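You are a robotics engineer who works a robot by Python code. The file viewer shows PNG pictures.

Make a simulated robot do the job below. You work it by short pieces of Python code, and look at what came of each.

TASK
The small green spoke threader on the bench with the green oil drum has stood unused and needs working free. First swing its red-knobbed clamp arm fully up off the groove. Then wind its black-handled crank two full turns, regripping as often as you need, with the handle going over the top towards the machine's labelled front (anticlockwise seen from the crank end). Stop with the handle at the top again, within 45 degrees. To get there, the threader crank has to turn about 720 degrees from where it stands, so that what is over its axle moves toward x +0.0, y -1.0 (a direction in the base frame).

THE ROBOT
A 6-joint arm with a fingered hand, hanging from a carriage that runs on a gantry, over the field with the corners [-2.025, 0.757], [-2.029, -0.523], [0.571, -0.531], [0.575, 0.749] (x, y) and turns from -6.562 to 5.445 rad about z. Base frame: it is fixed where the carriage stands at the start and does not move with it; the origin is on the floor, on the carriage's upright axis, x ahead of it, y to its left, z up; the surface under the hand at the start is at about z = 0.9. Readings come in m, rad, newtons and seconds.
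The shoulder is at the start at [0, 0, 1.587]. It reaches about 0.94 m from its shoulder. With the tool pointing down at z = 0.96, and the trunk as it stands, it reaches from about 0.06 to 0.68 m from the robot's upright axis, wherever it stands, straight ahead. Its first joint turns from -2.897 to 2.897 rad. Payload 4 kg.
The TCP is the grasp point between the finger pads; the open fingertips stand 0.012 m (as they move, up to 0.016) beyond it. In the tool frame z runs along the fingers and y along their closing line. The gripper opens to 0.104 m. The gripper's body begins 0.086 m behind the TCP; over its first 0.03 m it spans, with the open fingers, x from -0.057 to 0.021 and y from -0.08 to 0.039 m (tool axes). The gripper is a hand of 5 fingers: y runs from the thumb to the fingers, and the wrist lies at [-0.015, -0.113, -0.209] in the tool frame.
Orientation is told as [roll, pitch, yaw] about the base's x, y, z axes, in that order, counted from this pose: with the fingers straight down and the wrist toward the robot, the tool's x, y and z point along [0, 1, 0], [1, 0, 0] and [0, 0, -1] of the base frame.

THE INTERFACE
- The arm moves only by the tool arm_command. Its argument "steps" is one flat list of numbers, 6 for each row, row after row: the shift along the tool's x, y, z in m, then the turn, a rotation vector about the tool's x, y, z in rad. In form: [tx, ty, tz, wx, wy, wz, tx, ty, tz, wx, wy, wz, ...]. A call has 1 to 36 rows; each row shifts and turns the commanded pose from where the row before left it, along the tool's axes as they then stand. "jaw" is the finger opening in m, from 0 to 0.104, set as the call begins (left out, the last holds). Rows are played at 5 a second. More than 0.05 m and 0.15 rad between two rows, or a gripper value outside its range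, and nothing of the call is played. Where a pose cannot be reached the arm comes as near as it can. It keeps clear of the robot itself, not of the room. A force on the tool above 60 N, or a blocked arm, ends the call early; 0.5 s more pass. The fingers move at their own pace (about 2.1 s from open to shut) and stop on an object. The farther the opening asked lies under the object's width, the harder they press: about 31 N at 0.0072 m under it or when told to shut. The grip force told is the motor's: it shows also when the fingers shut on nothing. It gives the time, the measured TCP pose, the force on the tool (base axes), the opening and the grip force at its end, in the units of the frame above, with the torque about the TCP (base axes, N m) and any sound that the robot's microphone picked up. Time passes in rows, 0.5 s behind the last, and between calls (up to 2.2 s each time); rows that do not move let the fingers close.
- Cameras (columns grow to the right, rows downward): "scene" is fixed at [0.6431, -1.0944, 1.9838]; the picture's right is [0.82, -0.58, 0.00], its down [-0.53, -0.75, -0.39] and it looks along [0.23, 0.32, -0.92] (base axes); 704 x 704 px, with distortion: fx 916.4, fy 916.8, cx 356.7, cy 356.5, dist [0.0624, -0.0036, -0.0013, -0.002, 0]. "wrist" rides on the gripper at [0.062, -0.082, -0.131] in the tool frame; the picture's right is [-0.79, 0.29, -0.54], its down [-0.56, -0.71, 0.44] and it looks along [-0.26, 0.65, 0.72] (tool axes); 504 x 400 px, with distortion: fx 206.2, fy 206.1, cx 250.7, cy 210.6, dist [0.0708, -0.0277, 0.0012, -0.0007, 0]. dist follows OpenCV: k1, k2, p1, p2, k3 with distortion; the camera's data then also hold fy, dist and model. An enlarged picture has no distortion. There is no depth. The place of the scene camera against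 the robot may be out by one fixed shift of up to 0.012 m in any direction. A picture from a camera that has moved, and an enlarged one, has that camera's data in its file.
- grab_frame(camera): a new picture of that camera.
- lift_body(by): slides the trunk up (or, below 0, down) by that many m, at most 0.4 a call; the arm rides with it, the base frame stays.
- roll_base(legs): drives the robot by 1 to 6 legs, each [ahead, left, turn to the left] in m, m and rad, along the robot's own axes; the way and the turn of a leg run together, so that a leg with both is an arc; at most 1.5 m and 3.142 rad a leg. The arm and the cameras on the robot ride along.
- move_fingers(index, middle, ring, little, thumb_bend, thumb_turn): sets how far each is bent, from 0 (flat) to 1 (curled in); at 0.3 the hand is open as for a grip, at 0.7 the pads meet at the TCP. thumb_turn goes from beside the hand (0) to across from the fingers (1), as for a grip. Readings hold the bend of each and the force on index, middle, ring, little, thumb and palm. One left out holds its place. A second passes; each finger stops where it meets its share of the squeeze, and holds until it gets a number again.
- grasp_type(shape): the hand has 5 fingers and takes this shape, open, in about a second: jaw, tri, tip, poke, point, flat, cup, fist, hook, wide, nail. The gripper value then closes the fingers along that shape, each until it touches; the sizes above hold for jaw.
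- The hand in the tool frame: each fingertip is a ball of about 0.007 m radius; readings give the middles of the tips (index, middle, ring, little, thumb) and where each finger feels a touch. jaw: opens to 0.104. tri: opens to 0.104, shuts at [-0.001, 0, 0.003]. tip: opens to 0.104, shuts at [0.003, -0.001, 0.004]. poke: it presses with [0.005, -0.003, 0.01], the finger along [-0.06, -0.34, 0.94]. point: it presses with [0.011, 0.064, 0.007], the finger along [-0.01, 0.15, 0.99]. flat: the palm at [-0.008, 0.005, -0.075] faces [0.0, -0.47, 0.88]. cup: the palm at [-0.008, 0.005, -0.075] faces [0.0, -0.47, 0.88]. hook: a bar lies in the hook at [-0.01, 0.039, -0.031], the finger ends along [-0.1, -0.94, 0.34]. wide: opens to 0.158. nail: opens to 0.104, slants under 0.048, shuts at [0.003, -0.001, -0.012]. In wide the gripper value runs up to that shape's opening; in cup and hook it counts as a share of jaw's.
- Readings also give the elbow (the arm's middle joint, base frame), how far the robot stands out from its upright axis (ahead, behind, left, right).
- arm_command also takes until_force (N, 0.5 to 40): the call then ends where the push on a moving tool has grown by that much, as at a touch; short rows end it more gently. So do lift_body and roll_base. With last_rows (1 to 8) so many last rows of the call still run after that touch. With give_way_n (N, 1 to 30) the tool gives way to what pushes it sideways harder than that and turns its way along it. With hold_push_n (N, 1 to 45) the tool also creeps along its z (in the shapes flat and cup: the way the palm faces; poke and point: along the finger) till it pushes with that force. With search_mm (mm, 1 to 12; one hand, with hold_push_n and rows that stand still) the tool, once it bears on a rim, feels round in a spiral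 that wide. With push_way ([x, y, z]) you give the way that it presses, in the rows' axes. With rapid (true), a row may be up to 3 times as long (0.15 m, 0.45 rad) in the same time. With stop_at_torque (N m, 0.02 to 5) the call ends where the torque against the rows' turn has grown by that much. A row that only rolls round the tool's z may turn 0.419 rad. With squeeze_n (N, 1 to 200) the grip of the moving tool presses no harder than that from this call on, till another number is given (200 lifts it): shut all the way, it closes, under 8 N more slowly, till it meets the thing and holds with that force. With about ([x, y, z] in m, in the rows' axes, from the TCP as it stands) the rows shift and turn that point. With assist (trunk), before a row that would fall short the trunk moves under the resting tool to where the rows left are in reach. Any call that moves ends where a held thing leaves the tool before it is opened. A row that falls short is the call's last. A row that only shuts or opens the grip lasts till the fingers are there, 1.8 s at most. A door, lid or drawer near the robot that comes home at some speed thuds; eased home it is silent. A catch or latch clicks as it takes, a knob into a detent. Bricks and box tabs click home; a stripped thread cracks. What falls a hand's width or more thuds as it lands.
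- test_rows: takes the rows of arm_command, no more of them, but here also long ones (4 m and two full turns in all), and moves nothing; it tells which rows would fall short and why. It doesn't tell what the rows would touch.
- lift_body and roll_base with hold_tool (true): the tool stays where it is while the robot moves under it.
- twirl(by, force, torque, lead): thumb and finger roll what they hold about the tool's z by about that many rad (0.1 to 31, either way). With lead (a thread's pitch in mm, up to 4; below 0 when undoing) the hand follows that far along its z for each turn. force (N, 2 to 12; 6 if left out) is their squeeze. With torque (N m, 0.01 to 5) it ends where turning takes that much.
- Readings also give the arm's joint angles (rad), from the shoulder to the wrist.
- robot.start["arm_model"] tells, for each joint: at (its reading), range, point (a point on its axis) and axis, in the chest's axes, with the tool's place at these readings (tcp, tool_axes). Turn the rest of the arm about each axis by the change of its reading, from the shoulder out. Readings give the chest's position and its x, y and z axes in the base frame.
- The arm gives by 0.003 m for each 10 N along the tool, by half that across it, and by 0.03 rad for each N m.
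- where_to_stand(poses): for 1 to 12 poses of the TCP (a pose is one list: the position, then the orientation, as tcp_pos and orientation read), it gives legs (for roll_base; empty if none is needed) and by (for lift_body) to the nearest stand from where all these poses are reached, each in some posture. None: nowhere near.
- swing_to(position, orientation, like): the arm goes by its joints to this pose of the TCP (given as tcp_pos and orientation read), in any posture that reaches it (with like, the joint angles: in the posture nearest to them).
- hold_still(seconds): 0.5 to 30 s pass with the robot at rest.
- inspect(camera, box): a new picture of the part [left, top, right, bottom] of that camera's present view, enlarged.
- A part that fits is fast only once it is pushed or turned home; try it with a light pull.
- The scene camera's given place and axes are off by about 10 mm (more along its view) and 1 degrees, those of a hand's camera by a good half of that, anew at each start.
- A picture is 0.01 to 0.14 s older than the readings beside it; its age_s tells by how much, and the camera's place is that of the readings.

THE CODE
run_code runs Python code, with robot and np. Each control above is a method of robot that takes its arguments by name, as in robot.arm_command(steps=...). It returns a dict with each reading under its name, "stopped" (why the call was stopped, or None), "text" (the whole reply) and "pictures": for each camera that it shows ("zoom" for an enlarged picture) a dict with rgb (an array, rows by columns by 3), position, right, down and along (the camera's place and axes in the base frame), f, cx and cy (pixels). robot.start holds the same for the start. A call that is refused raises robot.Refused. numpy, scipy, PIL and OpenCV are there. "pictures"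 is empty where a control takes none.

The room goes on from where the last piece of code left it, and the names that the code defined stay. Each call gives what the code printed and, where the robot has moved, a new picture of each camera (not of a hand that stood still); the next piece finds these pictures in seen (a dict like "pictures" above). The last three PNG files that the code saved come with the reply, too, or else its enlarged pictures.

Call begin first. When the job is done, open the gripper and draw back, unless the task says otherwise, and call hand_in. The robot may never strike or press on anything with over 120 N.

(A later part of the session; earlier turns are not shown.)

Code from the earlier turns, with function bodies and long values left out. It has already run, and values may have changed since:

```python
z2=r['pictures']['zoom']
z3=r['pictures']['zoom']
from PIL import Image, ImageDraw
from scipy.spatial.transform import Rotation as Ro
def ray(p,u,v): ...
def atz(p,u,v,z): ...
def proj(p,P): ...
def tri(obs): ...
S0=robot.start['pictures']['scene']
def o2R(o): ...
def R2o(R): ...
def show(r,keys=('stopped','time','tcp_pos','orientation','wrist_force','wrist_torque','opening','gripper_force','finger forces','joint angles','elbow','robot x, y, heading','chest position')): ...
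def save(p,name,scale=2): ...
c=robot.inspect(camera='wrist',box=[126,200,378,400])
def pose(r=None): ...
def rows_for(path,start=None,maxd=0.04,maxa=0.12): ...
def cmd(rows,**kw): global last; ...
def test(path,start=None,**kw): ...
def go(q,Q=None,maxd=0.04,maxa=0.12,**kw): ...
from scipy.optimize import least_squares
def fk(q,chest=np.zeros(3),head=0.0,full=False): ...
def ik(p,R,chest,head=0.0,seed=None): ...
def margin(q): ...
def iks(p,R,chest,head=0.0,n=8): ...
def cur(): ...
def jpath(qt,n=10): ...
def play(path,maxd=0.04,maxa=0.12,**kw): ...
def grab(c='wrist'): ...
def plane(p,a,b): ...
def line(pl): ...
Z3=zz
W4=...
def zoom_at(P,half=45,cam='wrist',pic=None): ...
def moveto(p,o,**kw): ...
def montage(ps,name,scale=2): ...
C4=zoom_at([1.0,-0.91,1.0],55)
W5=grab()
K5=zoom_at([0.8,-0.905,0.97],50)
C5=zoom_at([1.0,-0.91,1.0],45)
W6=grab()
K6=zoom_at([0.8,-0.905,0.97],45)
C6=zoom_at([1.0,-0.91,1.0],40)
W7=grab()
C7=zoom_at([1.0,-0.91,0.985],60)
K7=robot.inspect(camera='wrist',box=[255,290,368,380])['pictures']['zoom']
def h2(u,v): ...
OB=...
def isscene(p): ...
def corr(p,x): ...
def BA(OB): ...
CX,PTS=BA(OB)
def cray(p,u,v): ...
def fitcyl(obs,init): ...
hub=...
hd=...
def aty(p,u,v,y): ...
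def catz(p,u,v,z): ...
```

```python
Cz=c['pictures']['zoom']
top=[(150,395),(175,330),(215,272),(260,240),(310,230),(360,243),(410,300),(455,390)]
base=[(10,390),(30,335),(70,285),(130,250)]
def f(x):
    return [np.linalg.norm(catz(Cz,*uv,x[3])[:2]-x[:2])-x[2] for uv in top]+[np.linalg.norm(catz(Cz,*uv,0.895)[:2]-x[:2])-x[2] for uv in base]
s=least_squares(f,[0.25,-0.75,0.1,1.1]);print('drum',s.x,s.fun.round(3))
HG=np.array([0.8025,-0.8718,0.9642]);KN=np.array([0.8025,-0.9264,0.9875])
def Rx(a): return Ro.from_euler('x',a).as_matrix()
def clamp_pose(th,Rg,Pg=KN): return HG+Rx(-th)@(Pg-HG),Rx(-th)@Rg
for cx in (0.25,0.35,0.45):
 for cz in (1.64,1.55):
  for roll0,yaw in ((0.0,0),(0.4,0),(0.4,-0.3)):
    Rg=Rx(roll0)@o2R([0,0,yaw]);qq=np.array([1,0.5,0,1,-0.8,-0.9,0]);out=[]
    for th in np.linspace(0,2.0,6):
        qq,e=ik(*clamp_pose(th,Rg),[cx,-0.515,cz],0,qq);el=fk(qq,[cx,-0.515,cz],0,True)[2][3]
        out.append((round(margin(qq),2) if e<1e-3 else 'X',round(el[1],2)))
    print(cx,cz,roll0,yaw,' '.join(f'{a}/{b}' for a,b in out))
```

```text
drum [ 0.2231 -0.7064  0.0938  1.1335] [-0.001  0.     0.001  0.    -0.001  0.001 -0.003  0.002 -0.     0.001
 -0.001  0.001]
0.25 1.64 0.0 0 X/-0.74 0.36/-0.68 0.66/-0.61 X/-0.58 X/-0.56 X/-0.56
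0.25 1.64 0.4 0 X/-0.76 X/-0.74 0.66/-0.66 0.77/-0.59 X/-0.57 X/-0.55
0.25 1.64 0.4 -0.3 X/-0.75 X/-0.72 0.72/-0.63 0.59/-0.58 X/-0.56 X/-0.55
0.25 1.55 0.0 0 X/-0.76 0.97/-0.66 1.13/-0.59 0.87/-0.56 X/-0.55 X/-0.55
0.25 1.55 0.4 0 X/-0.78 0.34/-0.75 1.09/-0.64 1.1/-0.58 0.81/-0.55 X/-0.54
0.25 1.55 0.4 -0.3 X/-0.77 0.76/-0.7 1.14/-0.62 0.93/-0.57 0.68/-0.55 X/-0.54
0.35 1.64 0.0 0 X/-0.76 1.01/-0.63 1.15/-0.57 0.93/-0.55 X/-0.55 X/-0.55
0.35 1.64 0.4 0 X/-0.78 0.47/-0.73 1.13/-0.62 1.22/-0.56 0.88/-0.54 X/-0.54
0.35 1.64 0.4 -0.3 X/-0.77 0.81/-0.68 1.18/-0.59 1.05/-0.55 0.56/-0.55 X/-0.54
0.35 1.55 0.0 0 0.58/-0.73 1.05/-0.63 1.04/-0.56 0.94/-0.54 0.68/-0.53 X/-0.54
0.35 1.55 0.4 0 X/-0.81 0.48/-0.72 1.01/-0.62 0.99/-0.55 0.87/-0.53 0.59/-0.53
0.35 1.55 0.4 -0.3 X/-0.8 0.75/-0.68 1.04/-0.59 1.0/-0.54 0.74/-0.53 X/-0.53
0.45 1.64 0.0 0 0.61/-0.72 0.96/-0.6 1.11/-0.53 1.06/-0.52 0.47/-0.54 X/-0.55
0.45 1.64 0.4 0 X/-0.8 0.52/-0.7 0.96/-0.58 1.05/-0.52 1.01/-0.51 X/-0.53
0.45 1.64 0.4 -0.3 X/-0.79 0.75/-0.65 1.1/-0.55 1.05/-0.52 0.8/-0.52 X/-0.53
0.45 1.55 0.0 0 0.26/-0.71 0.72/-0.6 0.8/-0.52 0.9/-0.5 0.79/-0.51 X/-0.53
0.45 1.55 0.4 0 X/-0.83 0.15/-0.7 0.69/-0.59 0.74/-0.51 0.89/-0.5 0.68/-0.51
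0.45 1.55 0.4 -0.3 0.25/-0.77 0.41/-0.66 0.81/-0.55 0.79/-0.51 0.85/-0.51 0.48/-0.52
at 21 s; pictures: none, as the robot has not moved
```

```python
r=moveto([0.93,-0.90,1.13],[0,0,-0.9])
r=moveto([0.86,-0.95,1.12],[0,0,-0.6]);show(r)
last=robot.roll_base(legs=[[-0.11,-0.005,0]],hold_tool=True);show(last)
r=moveto([0.80,-0.95,1.09],[0,0,-0.15]);show(r)
ps=[]
for sh in ('tri','tip'):
    last=robot.grasp_type(shape=sh);print(sh,last['fingertips'],last['bend'])
    r=cmd([[0]*6]*8,jaw=0.02);print(sh,r['opening'],r['fingertips'],r['bend'])
    ps.append(zoom_at(np.array(r['tcp_pos'])+[0,0,0.03],70,'scene'))
montage(ps,'m.png',1)
```

```text
{'stopped': None, 'time': 23.4, 'tcp_pos': [0.8597, -0.9505, 1.1188], 'orientation': [-0.002, -0.007, -0.599], 'wrist_force': [-0.1, 0.6, 0.0], 'wrist_torque': [0.0, 0.0, 0.01], 'opening': 0.1036, 'gripper_force': 0.0, 'finger forces': [0.0, 0.0, 0.0, 0.1, 0.0, 0.0], 'joint angles': [1.199, 0.279, 0.0, 1.536, -0.864, -1.101, 0.305], 'elbow': [0.5925, -0.6412, 1.2921], 'robot x, y, heading': [0.5453, -0.5112, -0.005], 'chest position': [0.5452, -0.5115, 1.6427]}
{'stopped': None, 'time': 26.2, 'tcp_pos': [0.8599, -0.95, 1.1188], 'orientation': [0.001, -0.007, -0.599], 'wrist_force': [0.2, -0.4, 0.3], 'wrist_torque': [-0.01, -0.02, 0.01], 'opening': 0.1036, 'gripper_force': 0.1, 'finger forces': [0.0, 0.1, 0.0, 0.0, 0.0, 0.1], 'joint angles': [0.929, 0.4, 0.0, 1.34, -0.431, -1.075, 0.115], 'elbow': [0.5405, -0.6609, 1.3111], 'robot x, y, heading': [0.432, -0.5143, -0.003], 'chest position': [0.4339, -0.5161, 1.6427]}
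{'stopped': None, 'time': 27.5, 'tcp_pos': [0.8009, -0.949, 1.0905], 'orientation': [-0.001, 0.004, -0.156], 'wrist_force': [-0.1, -0.4, -0.4], 'wrist_torque': [0.01, -0.01, -0.01], 'opening': 0.1036, 'gripper_force': 0.1, 'finger forces': [0.0, 0.0, 0.0, 0.0, 0.0, 0.1], 'joint angles': [1.173, 0.489, 0.0, 1.114, -1.058, -0.942, 0.044], 'elbow': [0.5155, -0.7075, 1.3286], 'robot x, y, heading': [0.4319, -0.5143, -0.003], 'chest position': [0.4338, -0.5161, 1.6427]}
tri [[0.0104, 0.0577, 0.0035], [-0.0103, 0.0596, 0.0031], [-0.0261, -0.0067, -0.0526], [-0.0428, -0.0111, -0.0567], [0.0003, -0.0588, 0.0014]] [0.3, 0.3, 0.93, 0.93, 0.3, 0.98]
tri 0.0199 [[0.0075, 0.017, 0.0037], [-0.01, 0.0173, 0.0039], [-0.0259, -0.0065, -0.0564], [-0.0418, -0.0106, -0.0621], [0.0003, -0.0178, 0.0026]] [0.62, 0.62, 0.95, 0.96, 0.62, 1.0]
tip [[0.0109, 0.0548, 0.0048], [-0.0101, -0.005, -0.044], [-0.0259, -0.0065, -0.0564], [-0.0418, -0.0106, -0.0621], [0.0003, -0.059, 0.0024]] [0.32, 0.91, 0.95, 0.96, 0.33, 0.98]
tip 0.0181 [[0.0066, 0.0165, 0.0051], [-0.0101, -0.0042, -0.0475], [-0.0259, -0.0065, -0.0564], [-0.0418, -0.0106, -0.0621], [-0.0003, -0.0177, 0.0029]] [0.62, 0.93, 0.95, 0.96, 0.63, 1.0]
at 36 s; pictures: scene, wrist, m.png
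```

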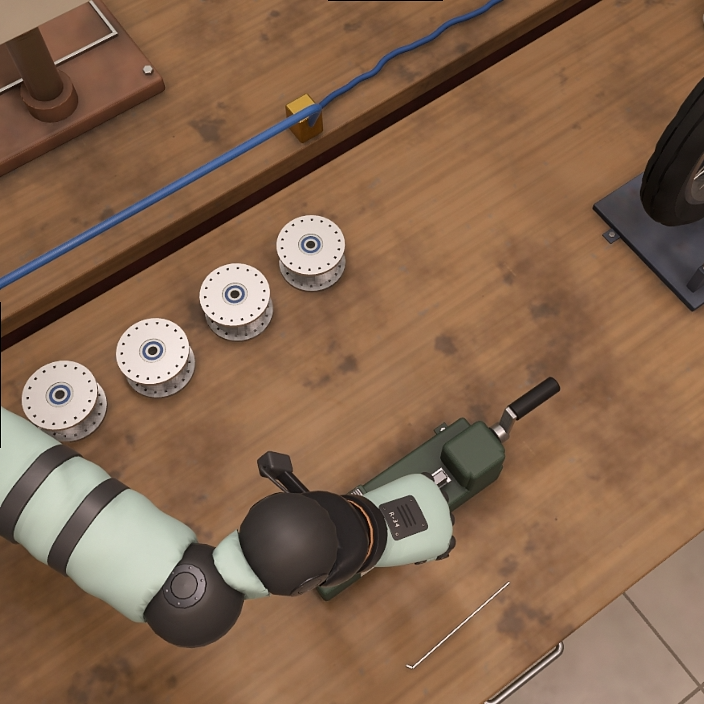

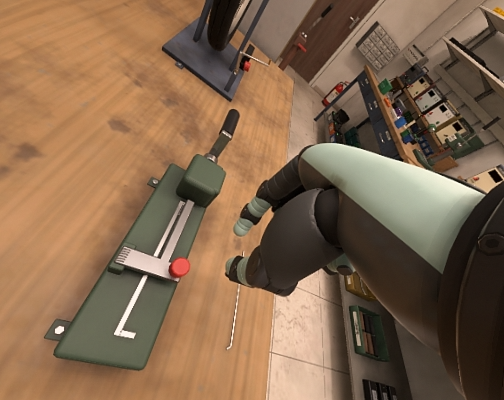

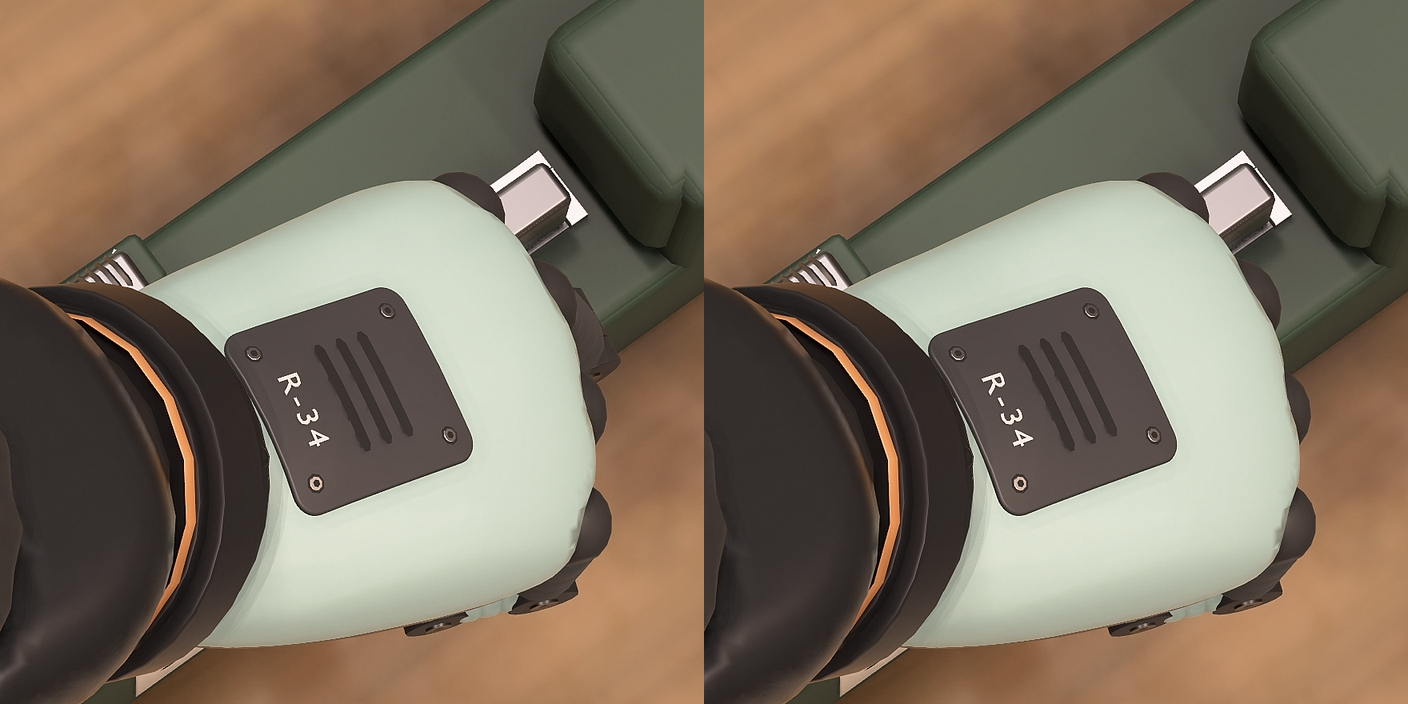

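```python
G=np.array([0.0032,-0.0006,0.004])
KN=np.array([0.8025,-0.9264,0.9865])
ROLL0=0.2;FR=0.62
def cpose(th,dr=0):
    R=Rx(ROLL0-FR*th)@o2R([0,0,-0.2]);v=KN-HG;v=v*(1+dr/np.linalg.norm(v))
    return HG+Rx(-th)@v-R@G,R
q,ch,h=cur()
for cz in (1.64,1.59,1.55):
    qq=q.copy();print(cz)
    for th in np.linspace(0,2.0,5):
        cc=[ch[0],ch[1],cz];qq,e=ik(*cpose(th),cc,h,qq);pts=fk(qq,cc,h,True)[2]
        print('  ',th,qq.round(2),round(e,3),pts[3].round(2),pts[4].round(2),pts[6].round(2))
```

```text
1.64
   0.0 [ 1.16  0.67  0.    0.42 -0.79 -0.67 -0.26] 0.0 [ 0.54 -0.76  1.37] [ 0.62 -0.94  1.22] [ 0.73 -0.96  1.14]
   0.5 [ 1.07  0.28  0.    1.19 -0.66 -0.82 -0.27] 0.0 [ 0.5  -0.64  1.29] [ 0.62 -0.85  1.23] [ 0.73 -0.9   1.17]
   1.0 [ 0.87  0.04  0.    1.48 -0.23 -0.71 -0.59] 0.0 [ 0.47 -0.56  1.27] [ 0.63 -0.74  1.22] [ 0.73 -0.82  1.17]
   1.5 [ 0.59 -0.09  0.    1.5   0.2  -0.39 -0.83] 0.0 [ 0.44 -0.52  1.26] [ 0.63 -0.65  1.19] [ 0.73 -0.75  1.14]
   2.0 [ 0.31 -0.08  0.    1.26  0.56  0.02 -0.88] 0.0 [ 0.44 -0.52  1.26] [ 0.64 -0.58  1.13] [ 0.73 -0.7   1.09]
1.59
   0.0 [ 1.18  0.58  0.    0.76 -1.   -0.84  0.01] 0.0 [ 0.52 -0.74  1.3 ] [ 0.61 -0.95  1.21] [ 0.73 -0.96  1.14]
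   0.5 [ 1.09  0.28  0.    1.36 -0.81 -0.94 -0.1 ] 0.0 [ 0.5  -0.64  1.24] [ 0.61 -0.86  1.22] [ 0.73 -0.9   1.17]
   1.0 [ 0.88  0.04  0.    1.65 -0.28 -0.86 -0.53] 0.0 [ 0.47 -0.56  1.22] [ 0.62 -0.75  1.21] [ 0.73 -0.82  1.17]
   1.5 [ 0.59 -0.11  0.    1.69  0.22 -0.55 -0.87] 0.0 [ 0.43 -0.51  1.21] [ 0.63 -0.65  1.18] [ 0.73 -0.75  1.14]
   2.0 [ 0.31 -0.14  0.    1.49  0.56 -0.12 -0.97] 0.0 [ 0.42 -0.51  1.21] [ 0.64 -0.58  1.12] [ 0.73 -0.7   1.09]
1.55
   0.0 [ 1.19  0.58  0.    0.91 -1.16 -0.91  0.21] 0.0 [ 0.52 -0.74  1.26] [ 0.61 -0.96  1.2 ] [ 0.73 -0.96  1.14]
   0.5 [ 1.11  0.31  0.    1.46 -0.98 -1.02  0.08] 0.0 [ 0.5  -0.65  1.2 ] [ 0.61 -0.87  1.21] [ 0.73 -0.9   1.17]
   1.0 [ 0.89  0.05  0.    1.76 -0.34 -0.98 -0.47] 0.0 [ 0.47 -0.56  1.18] [ 0.62 -0.75  1.2 ] [ 0.73 -0.82  1.17]
   1.5 [ 0.58 -0.12  0.    1.81  0.25 -0.67 -0.9 ] 0.0 [ 0.43 -0.51  1.17] [ 0.64 -0.65  1.17] [ 0.73 -0.75  1.14]
   2.0 [ 0.31 -0.17  0.    1.65  0.58 -0.23 -1.04] 0.0 [ 0.41 -0.51  1.17] [ 0.64 -0.58  1.11] [ 0.73 -0.7   1.09]
at 36 s; pictures: none, as the robot has not moved
```

```python
r=cmd([[0]*6]*3,jaw=0.05)
last=robot.lift_body(by=-0.03,hold_tool=True);show(last)
P,R=cpose(0)
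r=moveto(P-R[:,2]*0.04,R,maxd=0.02);show(r)
def settle(P,R,n=2,**kw):
    for i in range(n):
        p,Q=pose()
        if np.linalg.norm(p-P)<0.0006 and np.linalg.norm(Ro.from_matrix(Q.T@R).as_rotvec())<0.01: break
        go(P,R,**kw)
    return last
def overlay(pic,pts,name,scale=2):
    im=Image.fromarray(pic['rgb']).resize((pic['rgb'].shape[1]*scale,pic['rgb'].shape[0]*scale),Image.LANCZOS);d=ImageDraw.Draw(im)
    for u,v in proj(corr(pic,CX),np.array(pts)):
        u=(u+.5)*scale;v=(v+.5)*scale;d.ellipse([u-3,v-3,u+3,v+3],outline=(0,255,255))
    im.save(name)
def tips(r=None):
    r=r or last;p,R=pose(r);return p+np.array(r['fingertips'])@R.T
zk=zoom_at(KN+[0,0,0.015],50)
overlay(zk,[PTS['knobtop'],PTS['T1'],*tips()[[0,4]]],'o.png');print(tips())
```

```text
{'stopped': None, 'time': 39.1, 'tcp_pos': [0.8011, -0.9491, 1.0907], 'orientation': [-0.003, 0.004, -0.156], 'wrist_force': [-0.2, 0.7, 0.2], 'wrist_torque': [0.02, 0.04, -0.01], 'opening': 0.0473, 'gripper_force': 0.1, 'finger forces': [0.1, 0.0, 0.0, 0.1, 0.0, 0.0], 'joint angles': [1.182, 0.51, 0.0, 1.18, -1.176, -0.979, 0.178], 'elbow': [0.5152, -0.718, 1.3061], 'robot x, y, heading': [0.4319, -0.5143, -0.003], 'chest position': [0.4343, -0.5145, 1.615]}
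{'stopped': None, 'time': 40.2, 'tcp_pos': [0.801, -0.9364, 1.0287], 'orientation': [0.196, 0.036, -0.19], 'wrist_force': [0.0, 0.2, -0.4], 'wrist_torque': [0.0, 0.03, 0.0], 'opening': 0.0473, 'gripper_force': 0.0, 'finger forces': [0.0, 0.1, 0.0, 0.0, 0.1, 0.1], 'joint angles': [1.19, 0.609, 0.0, 0.761, -1.044, -0.852, 0.042], 'elbow': [0.5243, -0.7424, 1.3263], 'robot x, y, heading': [0.4319, -0.5143, -0.003], 'chest position': [0.4343, -0.5144, 1.6149]}
[[ 0.833  -0.933   1.0246]
 [ 0.7948 -0.9547  1.0734]
 [ 0.7895 -0.9712  1.0792]
 [ 0.7824 -0.9869  1.0818]
 [ 0.7685 -0.9299  1.0274]]
at 40 s; pictures: scene, wrist, o.png
```

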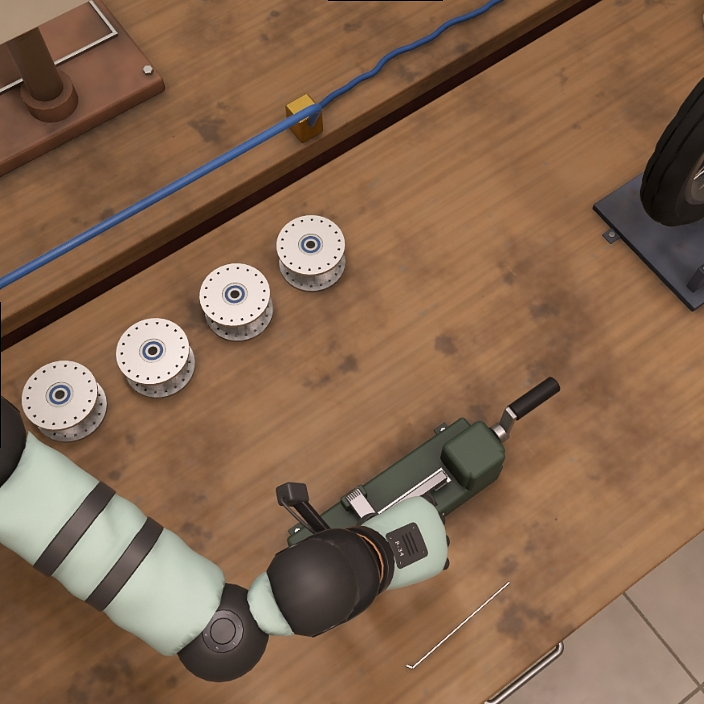

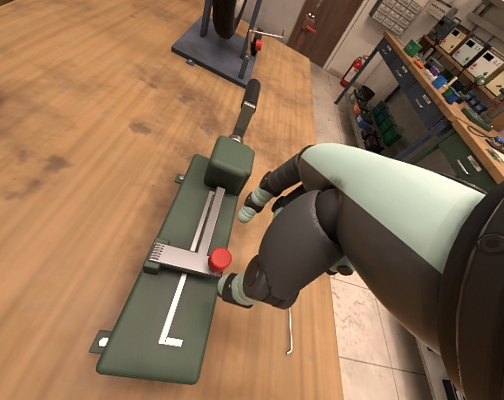

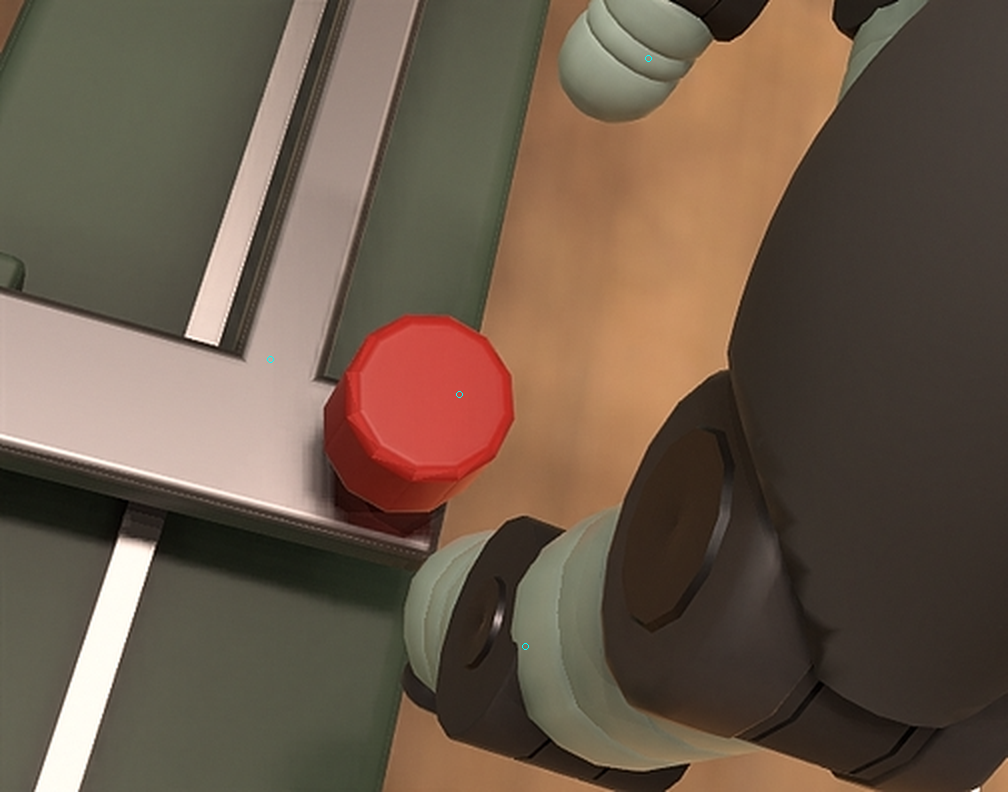

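```python
OB['knobtop'].append((zk,*h2(431,395)));OB['T1'].append((zk,*h2(244,358)));OB['T2'].append((zk,*h2(316,378)));OB['front-x'].append((zk,*h2(428,553)))
KNOWN=[(zk,*h2(614,68),tips()[0])]
def BA(OB):
    names=list(OB)
    X0=np.concatenate([tri(OB[n])[0] for n in names])
    def f(x):
        res=[]
        for i,n in enumerate(names):
            X=x[12+3*i:15+3*i]
            for p,u,v in OB[n]:
                o,d=ray(corr(p,x),u,v);e=(X-o)-d*((X-o)@d);res+=list(e/0.001)
        for p,u,v,X in KNOWN:
            o,d=ray(corr(p,x),u,v);e=(X-o)-d*((X-o)@d);res+=list(e/0.0005)
        res+=list(x[:3]/0.01)+list(x[3:6]/0.015)+list(x[6:9]/0.004)+list(x[9:12]/0.008)
        return np.array(res)
    s=least_squares(f,np.r_[np.zeros(12),X0],loss='soft_l1')
    x=s.x;print(x[:12])
    out={}
    for n in names:
        out[n],e=tri([(corr(p,x),u,v) for p,u,v in OB[n]]);print(n,out[n],e)
    return x[:12],out
CX,PTS=BA(OB)
overlay(zk,[PTS['knobtop'],PTS['T1'],*tips()[[0,4]]],'o.png')
```

```text
[ 0.0007 -0.0084 -0.0107  0.0024  0.0041  0.0064  0.006   0.0027 -0.0023
 -0.0014  0.0044 -0.0015]
knobtop [ 0.8006 -0.927   0.9975] [0.0003, 0.0009, 0.0004, 0.0002, 0.001]
T1 [ 0.8088 -0.9077  0.9722] [0.0004, 0.0006, 0.0005, 0.0001, 0.001]
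T2 [ 0.8089 -0.9168  0.9724] [0.0009, 0.0006, 0.0001, 0.0009]
back+x [ 0.8094 -0.8691  0.9714] [0.0004, 0.0003, 0.0002]
back-x [ 0.7912 -0.8688  0.971 ] [0.0006, 0.0007, 0.0002]
L1 [ 0.7337 -0.9199  0.9513] [0.0003, 0.0004, 0.0003]
L2 [ 0.7384 -0.9196  0.9516] [0.0001, 0.0002, 0.0002]
armtop [ 0.9864 -0.9131  1.0383] [0.0005, 0.0006, 0.0004, 0.0007, 0.0005]
hend [ 1.0501 -0.9136  1.0322] [0.0006, 0.0007, 0.0001]
front-x [ 0.7918 -0.9363  0.9706] [0.0011, 0.0006, 0.0002, 0.0014]
bolt [ 0.9508 -0.8546  0.9015] [0.0005, 0.0009, 0.0004, 0.0006, 0.0008]
spoke [ 0.8982 -1.0491  0.8997] [0.0, 0.0007, 0.0018, 0.0012]
block+x-y [ 0.8144 -0.8785  0.9697] [0.0008, 0.0008, 0.0002]
at 40 s; pictures: o.png
```

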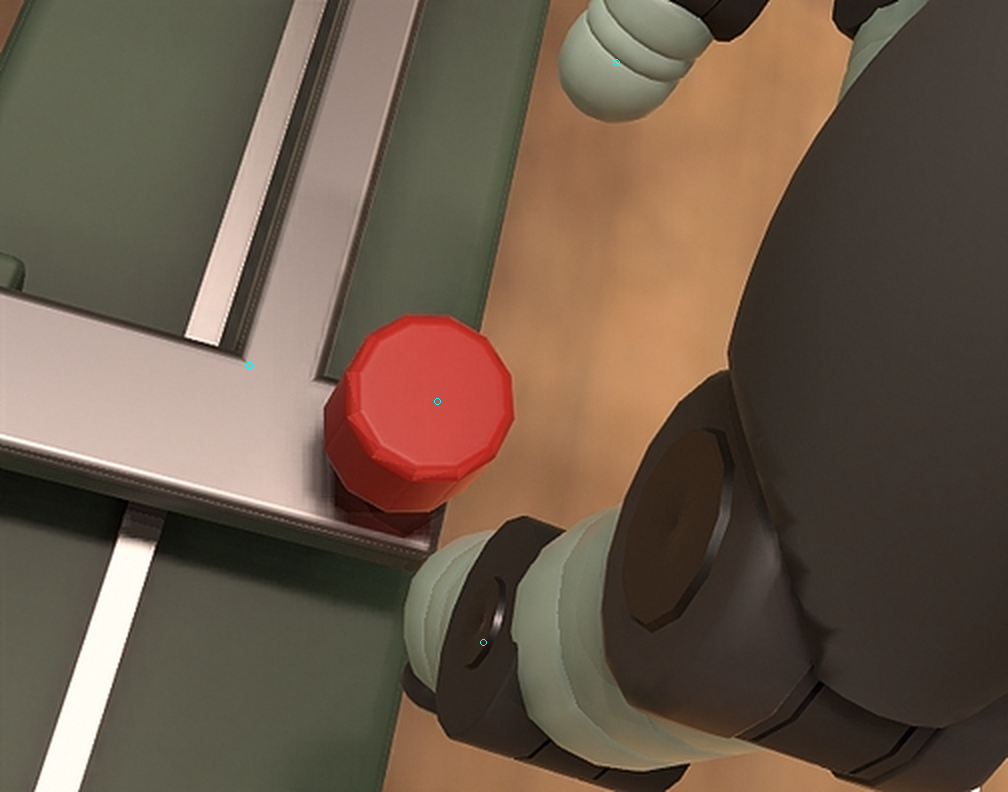

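```python
KN=np.array([0.8008,-0.9268,0.9895]);HG=np.array([0.8008,-0.8725,0.9676])
P,R=cpose(0)
r=go(P,R,maxd=0.008,until_force=5,jaw=0.04);show(r)
r=settle(P,R);show(r);print(P,tips())
zk2=zoom_at(KN,50)
overlay(zk2,[PTS['knobtop'],PTS['T1'],*tips()[[0,4]]],'o.png')
```

```text
{'stopped': None, 'time': 42.1, 'tcp_pos': [0.8036, -0.9331, 0.9933], 'orientation': [0.198, 0.039, -0.194], 'wrist_force': [-0.6, -1.4, 0.4], 'wrist_torque': [0.01, -0.01, -0.02], 'opening': 0.0392, 'gripper_force': 0.1, 'finger forces': [0.0, 0.0, 0.1, 0.0, 0.0, 0.0], 'joint angles': [1.171, 0.621, 0.0, 0.618, -0.909, -0.777, -0.11], 'elbow': [0.5309, -0.7443, 1.3319], 'robot x, y, heading': [0.4319, -0.5143, -0.003], 'chest position': [0.4343, -0.5145, 1.6149]}
{'stopped': None, 'time': 43.2, 'tcp_pos': [0.8015, -0.9315, 0.9925], 'orientation': [0.2, 0.039, -0.194], 'wrist_force': [-0.1, -0.5, 0.3], 'wrist_torque': [0.02, 0.01, -0.01], 'opening': 0.0392, 'gripper_force': 0.0, 'finger forces': [0.0, 0.0, 0.0, 0.0, 0.0, 0.0], 'joint angles': [1.176, 0.616, 0.0, 0.623, -0.911, -0.778, -0.11], 'elbow': [0.5296, -0.7439, 1.3288], 'robot x, y, heading': [0.4319, -0.5143, -0.003], 'chest position': [0.4343, -0.5145, 1.6149]}
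[ 0.8008 -0.9308  0.9928] [[ 0.8284 -0.9278  0.9889]
 [ 0.7954 -0.95    1.0372]
 [ 0.7896 -0.9659  1.041 ]
 [ 0.7828 -0.9822  1.0454]
 [ 0.7739 -0.9252  0.9912]]
at 43 s; pictures: scene, wrist, o.png
```

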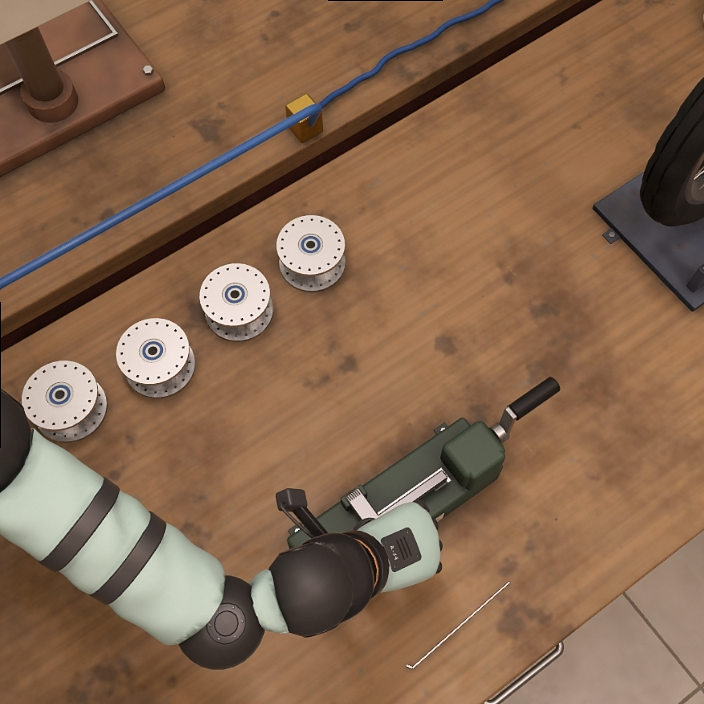

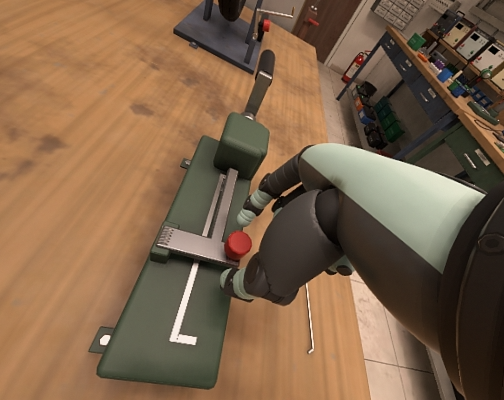

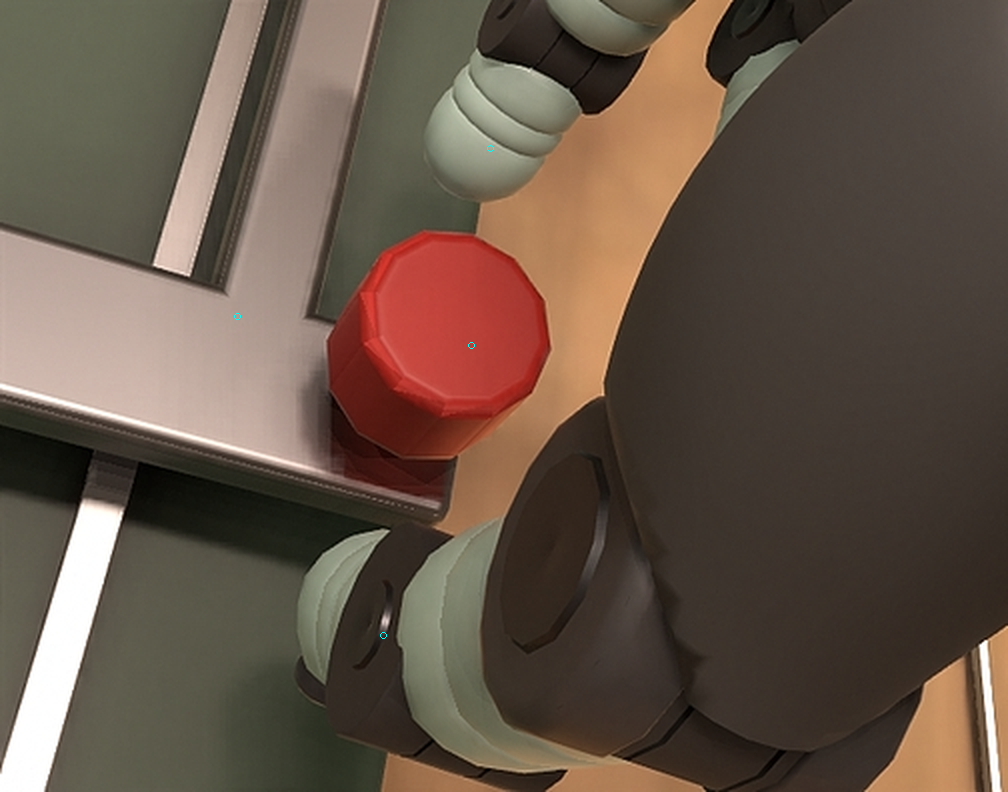

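```python
KN+=[0.0015,0.0007,0];HG+=[0.0015,0.0007,0]
P,R=cpose(0)
r=go(P,R)
r=cmd([[0]*6]*8,jaw=0.0,squeeze_n=15);show(r);print(r['text']);print(tips())
zk3=zoom_at(KN,50);save(zk3,'o.png')
```

```text
{'stopped': None, 'time': 46.4, 'tcp_pos': [0.8018, -0.9319, 0.9919], 'orientation': [0.188, 0.042, -0.204], 'wrist_force': [0.1, 0.6, -0.2], 'wrist_torque': [0.03, 0.0, 0.0], 'opening': 0.0138, 'gripper_force': 14.7, 'finger forces': [13.6, 0.0, 0.0, 0.0, 12.4, 0.0], 'joint angles': [1.171, 0.599, 0.0, 0.66, -0.906, -0.789, -0.096], 'elbow': [0.5298, -0.7384, 1.3258], 'robot x, y, heading': [0.4319, -0.5143, -0.003], 'chest position': [0.4343, -0.5144, 1.6149]}
time: 46.4
tcp_pos: [0.8018, -0.9319, 0.9919]
orientation: [0.188, 0.042, -0.204]
wrist_force: [0.1, 0.6, -0.2]
mean force: [0.03, 0.49, 0.25]
wrist_torque: [0.03, 0.0, 0.0]
opening: 0.0138
gripper_force: 14.7
shape: tip
bend: [0.66, 1.0, 1.0, 1.0, 0.63, 1.0]
finger forces: [13.6, 0.0, 0.0, 0.0, 12.4, 0.0]
fingertips: [[0.0061, 0.0118, 0.0041], [-0.0097, -0.0025, -0.058], [-0.0269, -0.0057, -0.0659], [-0.0433, -0.0081, -0.0695], [-0.0013, -0.0164, 0.0028]]
touch: [[0.0061, 0.0078, 0.0038], -, -, -, [0.0014, -0.0123, 0.0037]]
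joint angles: [1.171, 0.599, 0.0, 0.66, -0.906, -0.789, -0.096]
elbow: [0.5298, -0.7384, 1.3258]
joints allow a turn about the tool's z of: [1.92, -0.175]
trunk travel left (down, up): [-0.563, 0.035]
robot x, y, heading: [0.4319, -0.5143, -0.003]
stands out: [0.411, 0.094, 0.097, 0.498]
chest position: [0.4343, -0.5144, 1.6149]
chest axes: [[1.0, -0.0046, 0.0], [0.0046, 1.0, 0.0001], [0.0, -0.0001, 1.0]]
[[ 0.8146 -0.9276  0.9885]
 [ 0.7975 -0.9518  1.0471]
 [ 0.7908 -0.9692  1.0518]
 [ 0.7851 -0.9851  1.0524]
 [ 0.7855 -0.9293  0.9896]]
at 46 s; pictures: scene, wrist, o.png
```

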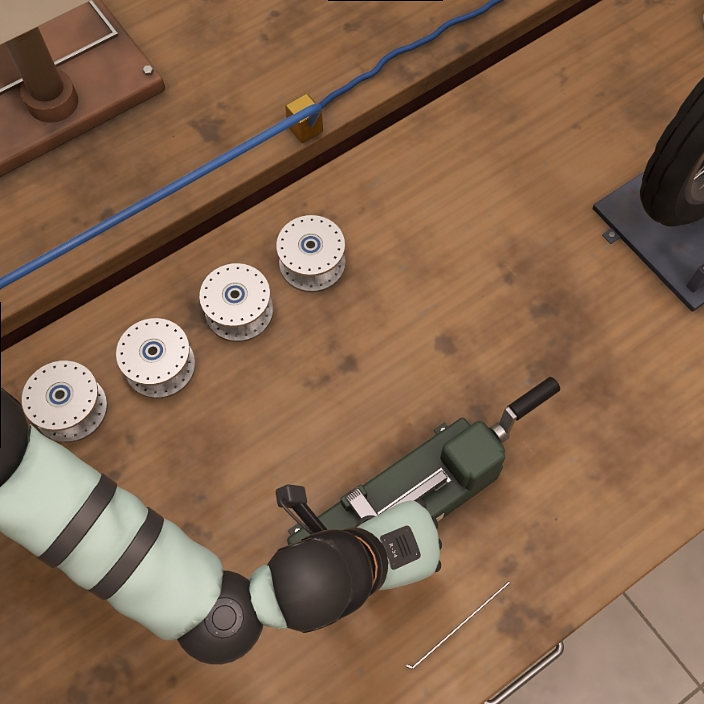

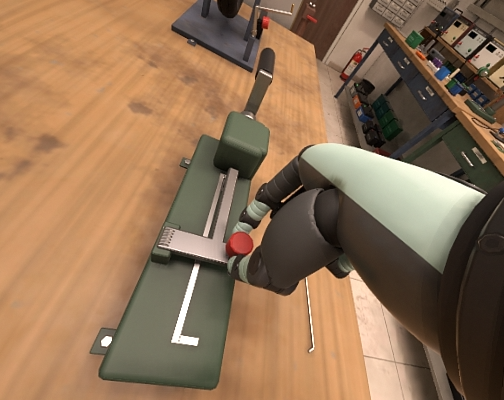

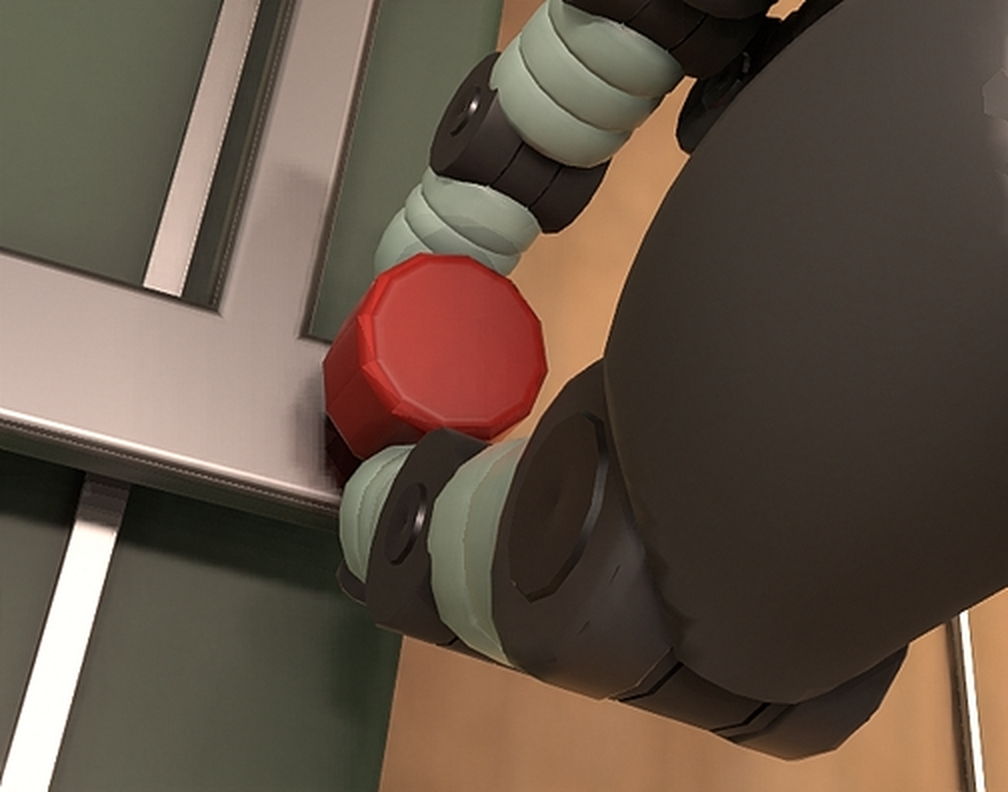

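```python
TH=0.0
def swing(th1,step=0.06,**kw):
    global TH
    n=int(np.ceil(abs(th1-TH)/step))
    path=[cpose(t) for t in np.linspace(TH,th1,n+1)[1:]]
    rows=rows_for(path,start=cpose(TH))
    r=cmd(rows,**kw);TH=th1
    m=(tips()[0]+tips()[4])/2;v=m-HG;v0=KN-HG
    ang=np.arctan2(v[2],-v[1])-np.arctan2(v0[2],-v0[1])
    print('th',round(th1,2),'meas',round(ang,3),'r',np.hypot(v[1],v[2]).round(4),r['stopped'],r['wrist_force'],r['wrist_torque'],r['opening'],r['finger forces'],r.get('touch'),[l for l in r['text'].split('\n') if 'sound' in l or 'hear' in l])
    return r
for t in (0.12,0.3,0.55):
    r=swing(t,until_force=10)
    if r['stopped'] or np.linalg.norm(r['wrist_force'])>10: break
save(zoom_at((tips()[0]+tips()[4])/2,70),'o.png')
```

```text
th 0.12 meas 0.068 r 0.0603 None [-0.9, -0.1, -3.4] [0.0, -0.02, -0.02] 0.0129 [13.0, 0.1, 0.1, 0.0, 13.0, 0.0] [[0.0052, 0.0082, 0.0036], None, None, None, [0.0011, -0.0123, 0.0035]] []
th 0.3 meas 0.288 r 0.0594 None [-0.2, -2.0, -1.7] [-0.01, 0.01, 0.02] 0.0128 [12.8, 0.0, 0.0, 0.1, 13.7, 0.0] [[0.0049, 0.0081, 0.0042], None, None, None, [0.0008, -0.0121, 0.003]] []
th 0.55 meas 0.522 r 0.0602 None [-2.2, -2.8, 0.8] [-0.1, 0.0, 0.05] 0.0128 [12.7, 0.1, 0.0, 0.1, 15.2, 0.0] [[0.0052, 0.0083, 0.0042], None, None, None, [0.0017, -0.0118, 0.0025]] []
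at 50 s; pictures: scene, wrist, o.png
```

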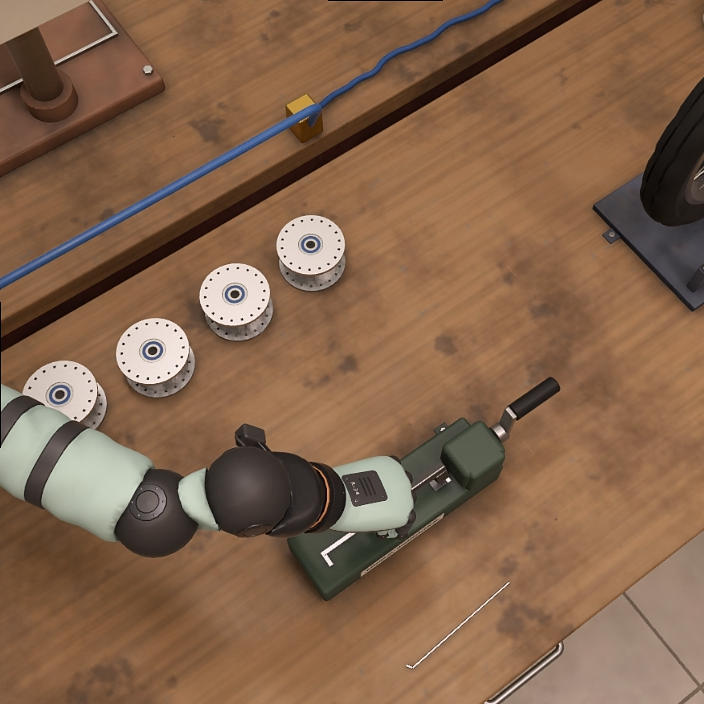

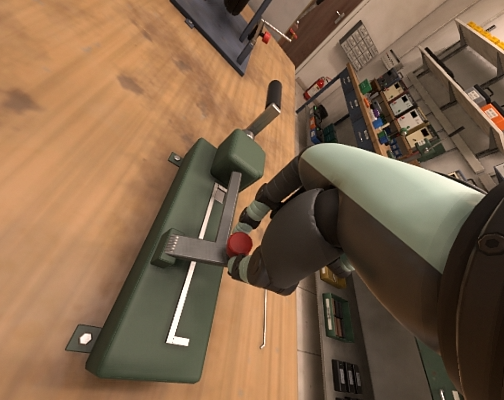

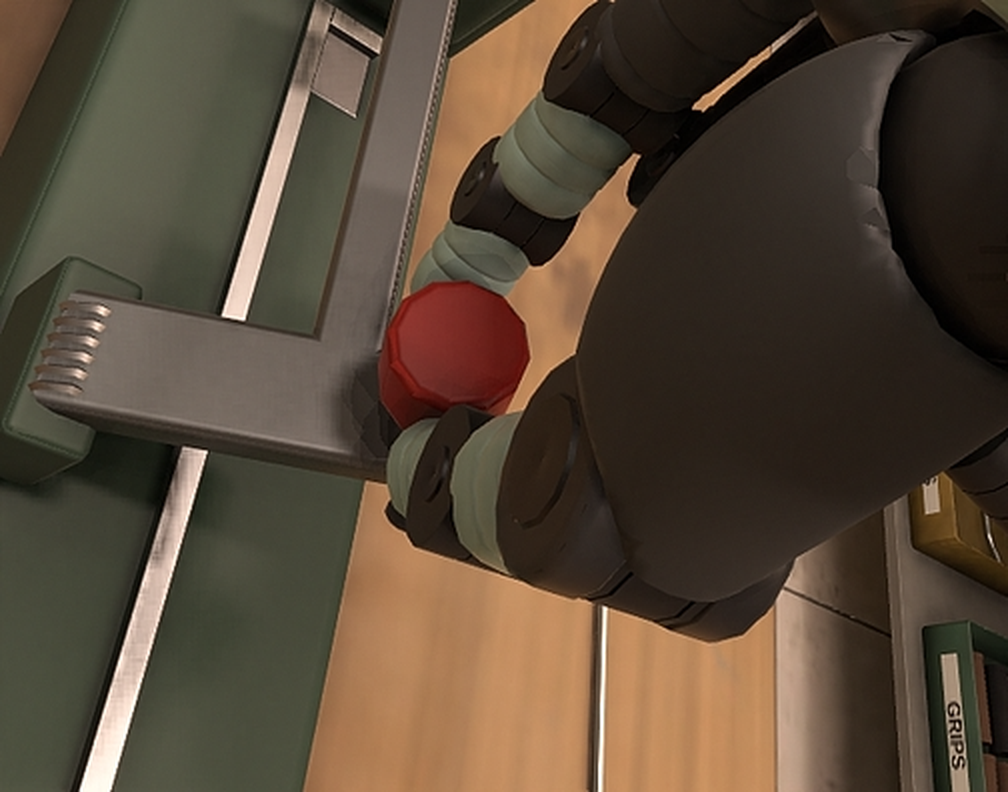

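```python
for t in (0.8,1.0,1.2):
    r=swing(t,until_force=7)
    if r['stopped'] or np.linalg.norm(r['wrist_force'])>8: break
show(r)
save(zoom_at((tips()[0]+tips()[4])/2,70),'o.png')
```

```text
th 0.8 meas 0.759 r 0.0611 None [0.1, -2.4, 1.5] [-0.08, 0.04, 0.05] 0.0128 [14.4, 0.0, 0.0, 0.0, 14.7, 0.1] [[0.0052, 0.0083, 0.0043], None, None, None, [0.0009, -0.0118, 0.003]] []
th 1.0 meas 0.969 r 0.0594 None [-1.2, -2.9, 5.1] [-0.06, 0.04, -0.01] 0.013 [13.9, 0.0, 0.1, 0.0, 16.5, 0.0] [[0.0042, 0.0076, 0.0044], None, None, None, [0.0007, -0.0119, 0.0027]] []
th 1.2 meas 1.181 r 0.0598 None [-1.8, -1.5, 5.4] [-0.08, 0.04, 0.04] 0.0147 [14.3, 0.0, 0.1, 0.0, 16.2, 0.0] [[0.0046, 0.0067, 0.0036], None, None, None, [-0.0003, -0.0127, 0.0022]] []
{'stopped': None, 'time': 53.7, 'tcp_pos': [0.8013, -0.8733, 1.0314], 'orientation': [-0.546, -0.103, -0.173], 'wrist_force': [-1.8, -1.5, 5.4], 'wrist_torque': [-0.08, 0.04, 0.04], 'opening': 0.0147, 'gripper_force': 14.6, 'finger forces': [14.3, 0.0, 0.1, 0.0, 16.2, 0.0], 'joint angles': [0.759, -0.033, 0.0, 1.618, -0.035, -0.681, -0.717], 'elbow': [0.4544, -0.5331, 1.2365], 'robot x, y, heading': [0.4319, -0.5143, -0.003], 'chest position': [0.4343, -0.5147, 1.615]}
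at 54 s; pictures: scene, wrist, o.png
```

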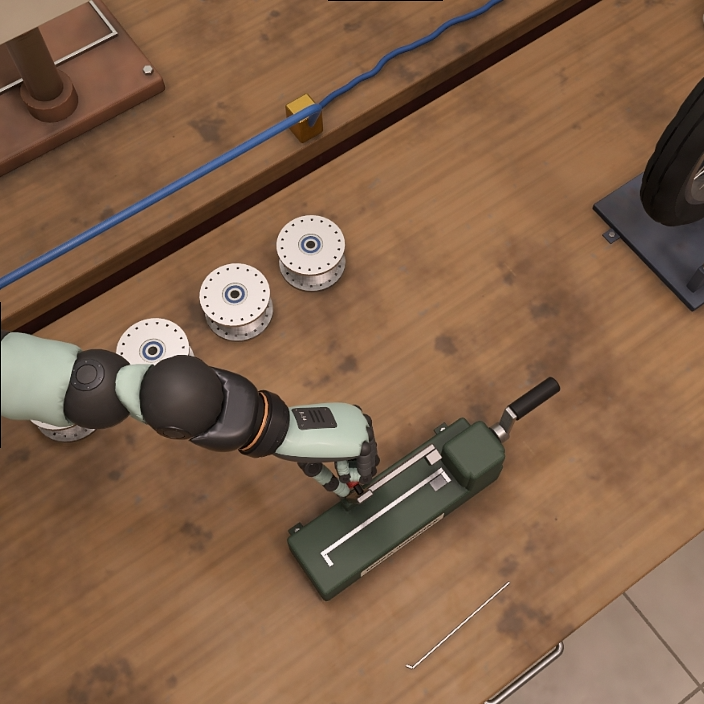

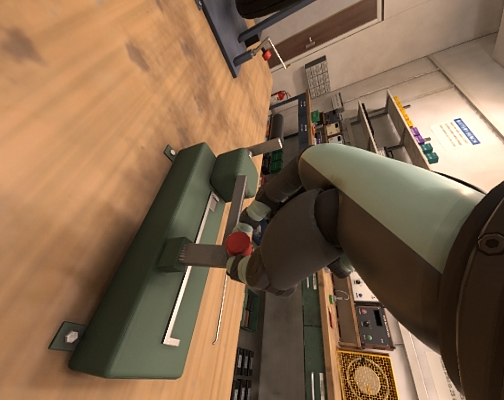

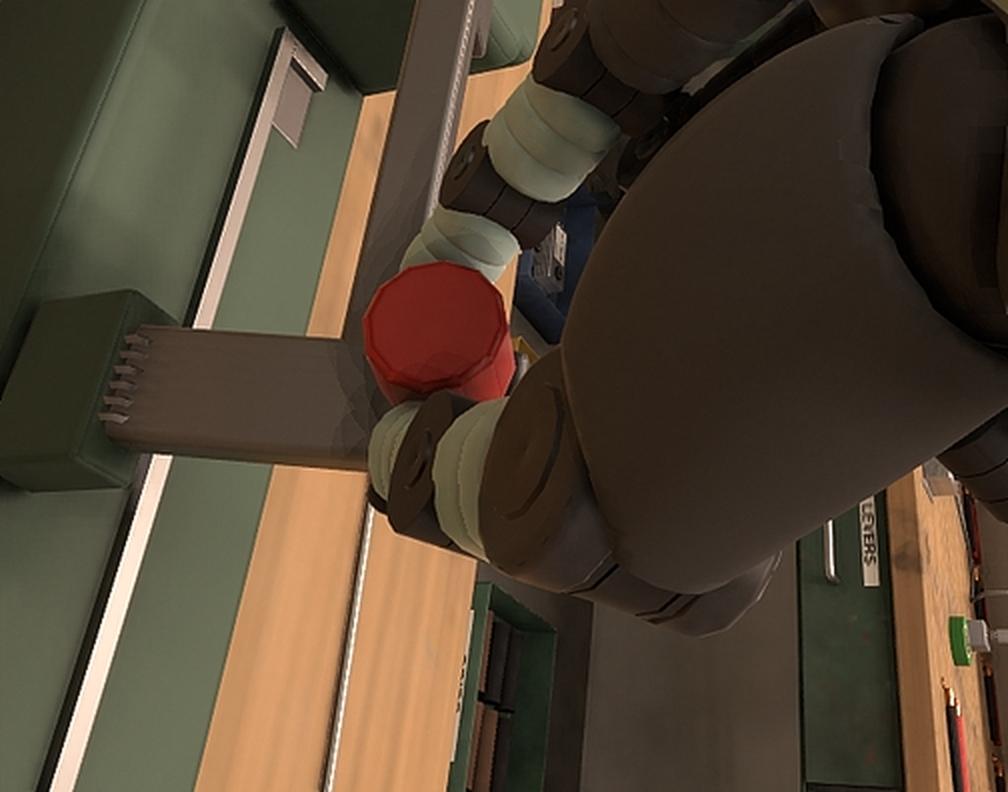

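```python
DR=0.0
def swing(th1,step=0.05,**kw):
    global TH,DR
    v=Rx(-TH)@(KN-HG);er=v/np.linalg.norm(v)
    dr1=DR+float(np.clip(0.00022*(np.array(last['wrist_force'])@er),-0.0015,0.0015))
    n=max(1,int(np.ceil(abs(th1-TH)/step)))
    path=[cpose(TH+(th1-TH)*s,DR+(dr1-DR)*s) for s in np.linspace(0,1,n+1)[1:]]
    rows=rows_for(path,start=cpose(TH,DR))
    r=cmd(rows,**kw);TH=th1;DR=dr1
    m=(tips()[0]+tips()[4])/2;v=m-HG;v0=KN-HG
    ang=np.arctan2(v[2],-v[1])-np.arctan2(v0[2],-v0[1])
    er=np.array([0,v[1],v[2]]);er/=np.linalg.norm(er);et=np.cross([-1,0,0],er);F=np.array(r['wrist_force'])
    r['Ft']=F@et
    print('th',round(th1,2),'meas',round(ang,3),'r',np.hypot(v[1],v[2]).round(4),r['stopped'],'Fr,Ft',(F@er).round(1),(F@et).round(1),r['opening'],r['finger forces'],r['elbow'],[l for l in r['text'].split('\n') if 'sound' in l or 'hear' in l])
    return r
for t in (1.32,1.44,1.54,1.64,1.74):
    r=swing(t,until_force=5)
    if r['stopped'] or r['Ft']<-5: break
show(r)
save(zoom_at((tips()[0]+tips()[4])/2,70),'o.png')
```

```text
th 1.32 meas 1.258 r 0.0601 stopped in row 3: the force on the tool changed by as much as was asked; the commanded pose now lies on the row's line, as far along as the tool got Fr,Ft 3.3 -3.4 0.0146 [14.1, 0.0, 0.0, 0.0, 15.9, 0.1] [0.4466, -0.5274, 1.2361] []
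{'stopped': "stopped in row 3: the force on the tool changed by as much as was asked; the commanded pose now lies on the row's line, as far along as the tool got", 'time': 55.1, 'tcp_pos': [0.8011, -0.8681, 1.0318], 'orientation': [-0.607, -0.108, -0.168], 'wrist_force': [-1.7, -3.2, 3.5], 'wrist_torque': [-0.08, 0.05, 0.02], 'opening': 0.0146, 'gripper_force': 15.0, 'finger forces': [14.1, 0.0, 0.0, 0.0, 15.9, 0.1], 'joint angles': [0.703, -0.056, 0.0, 1.623, 0.058, -0.623, -0.775], 'elbow': [0.4466, -0.5274, 1.2361], 'robot x, y, heading': [0.4319, -0.5143, -0.003], 'chest position': [0.4342, -0.5148, 1.6149]}
at 55 s; pictures: scene, wrist, o.png
```

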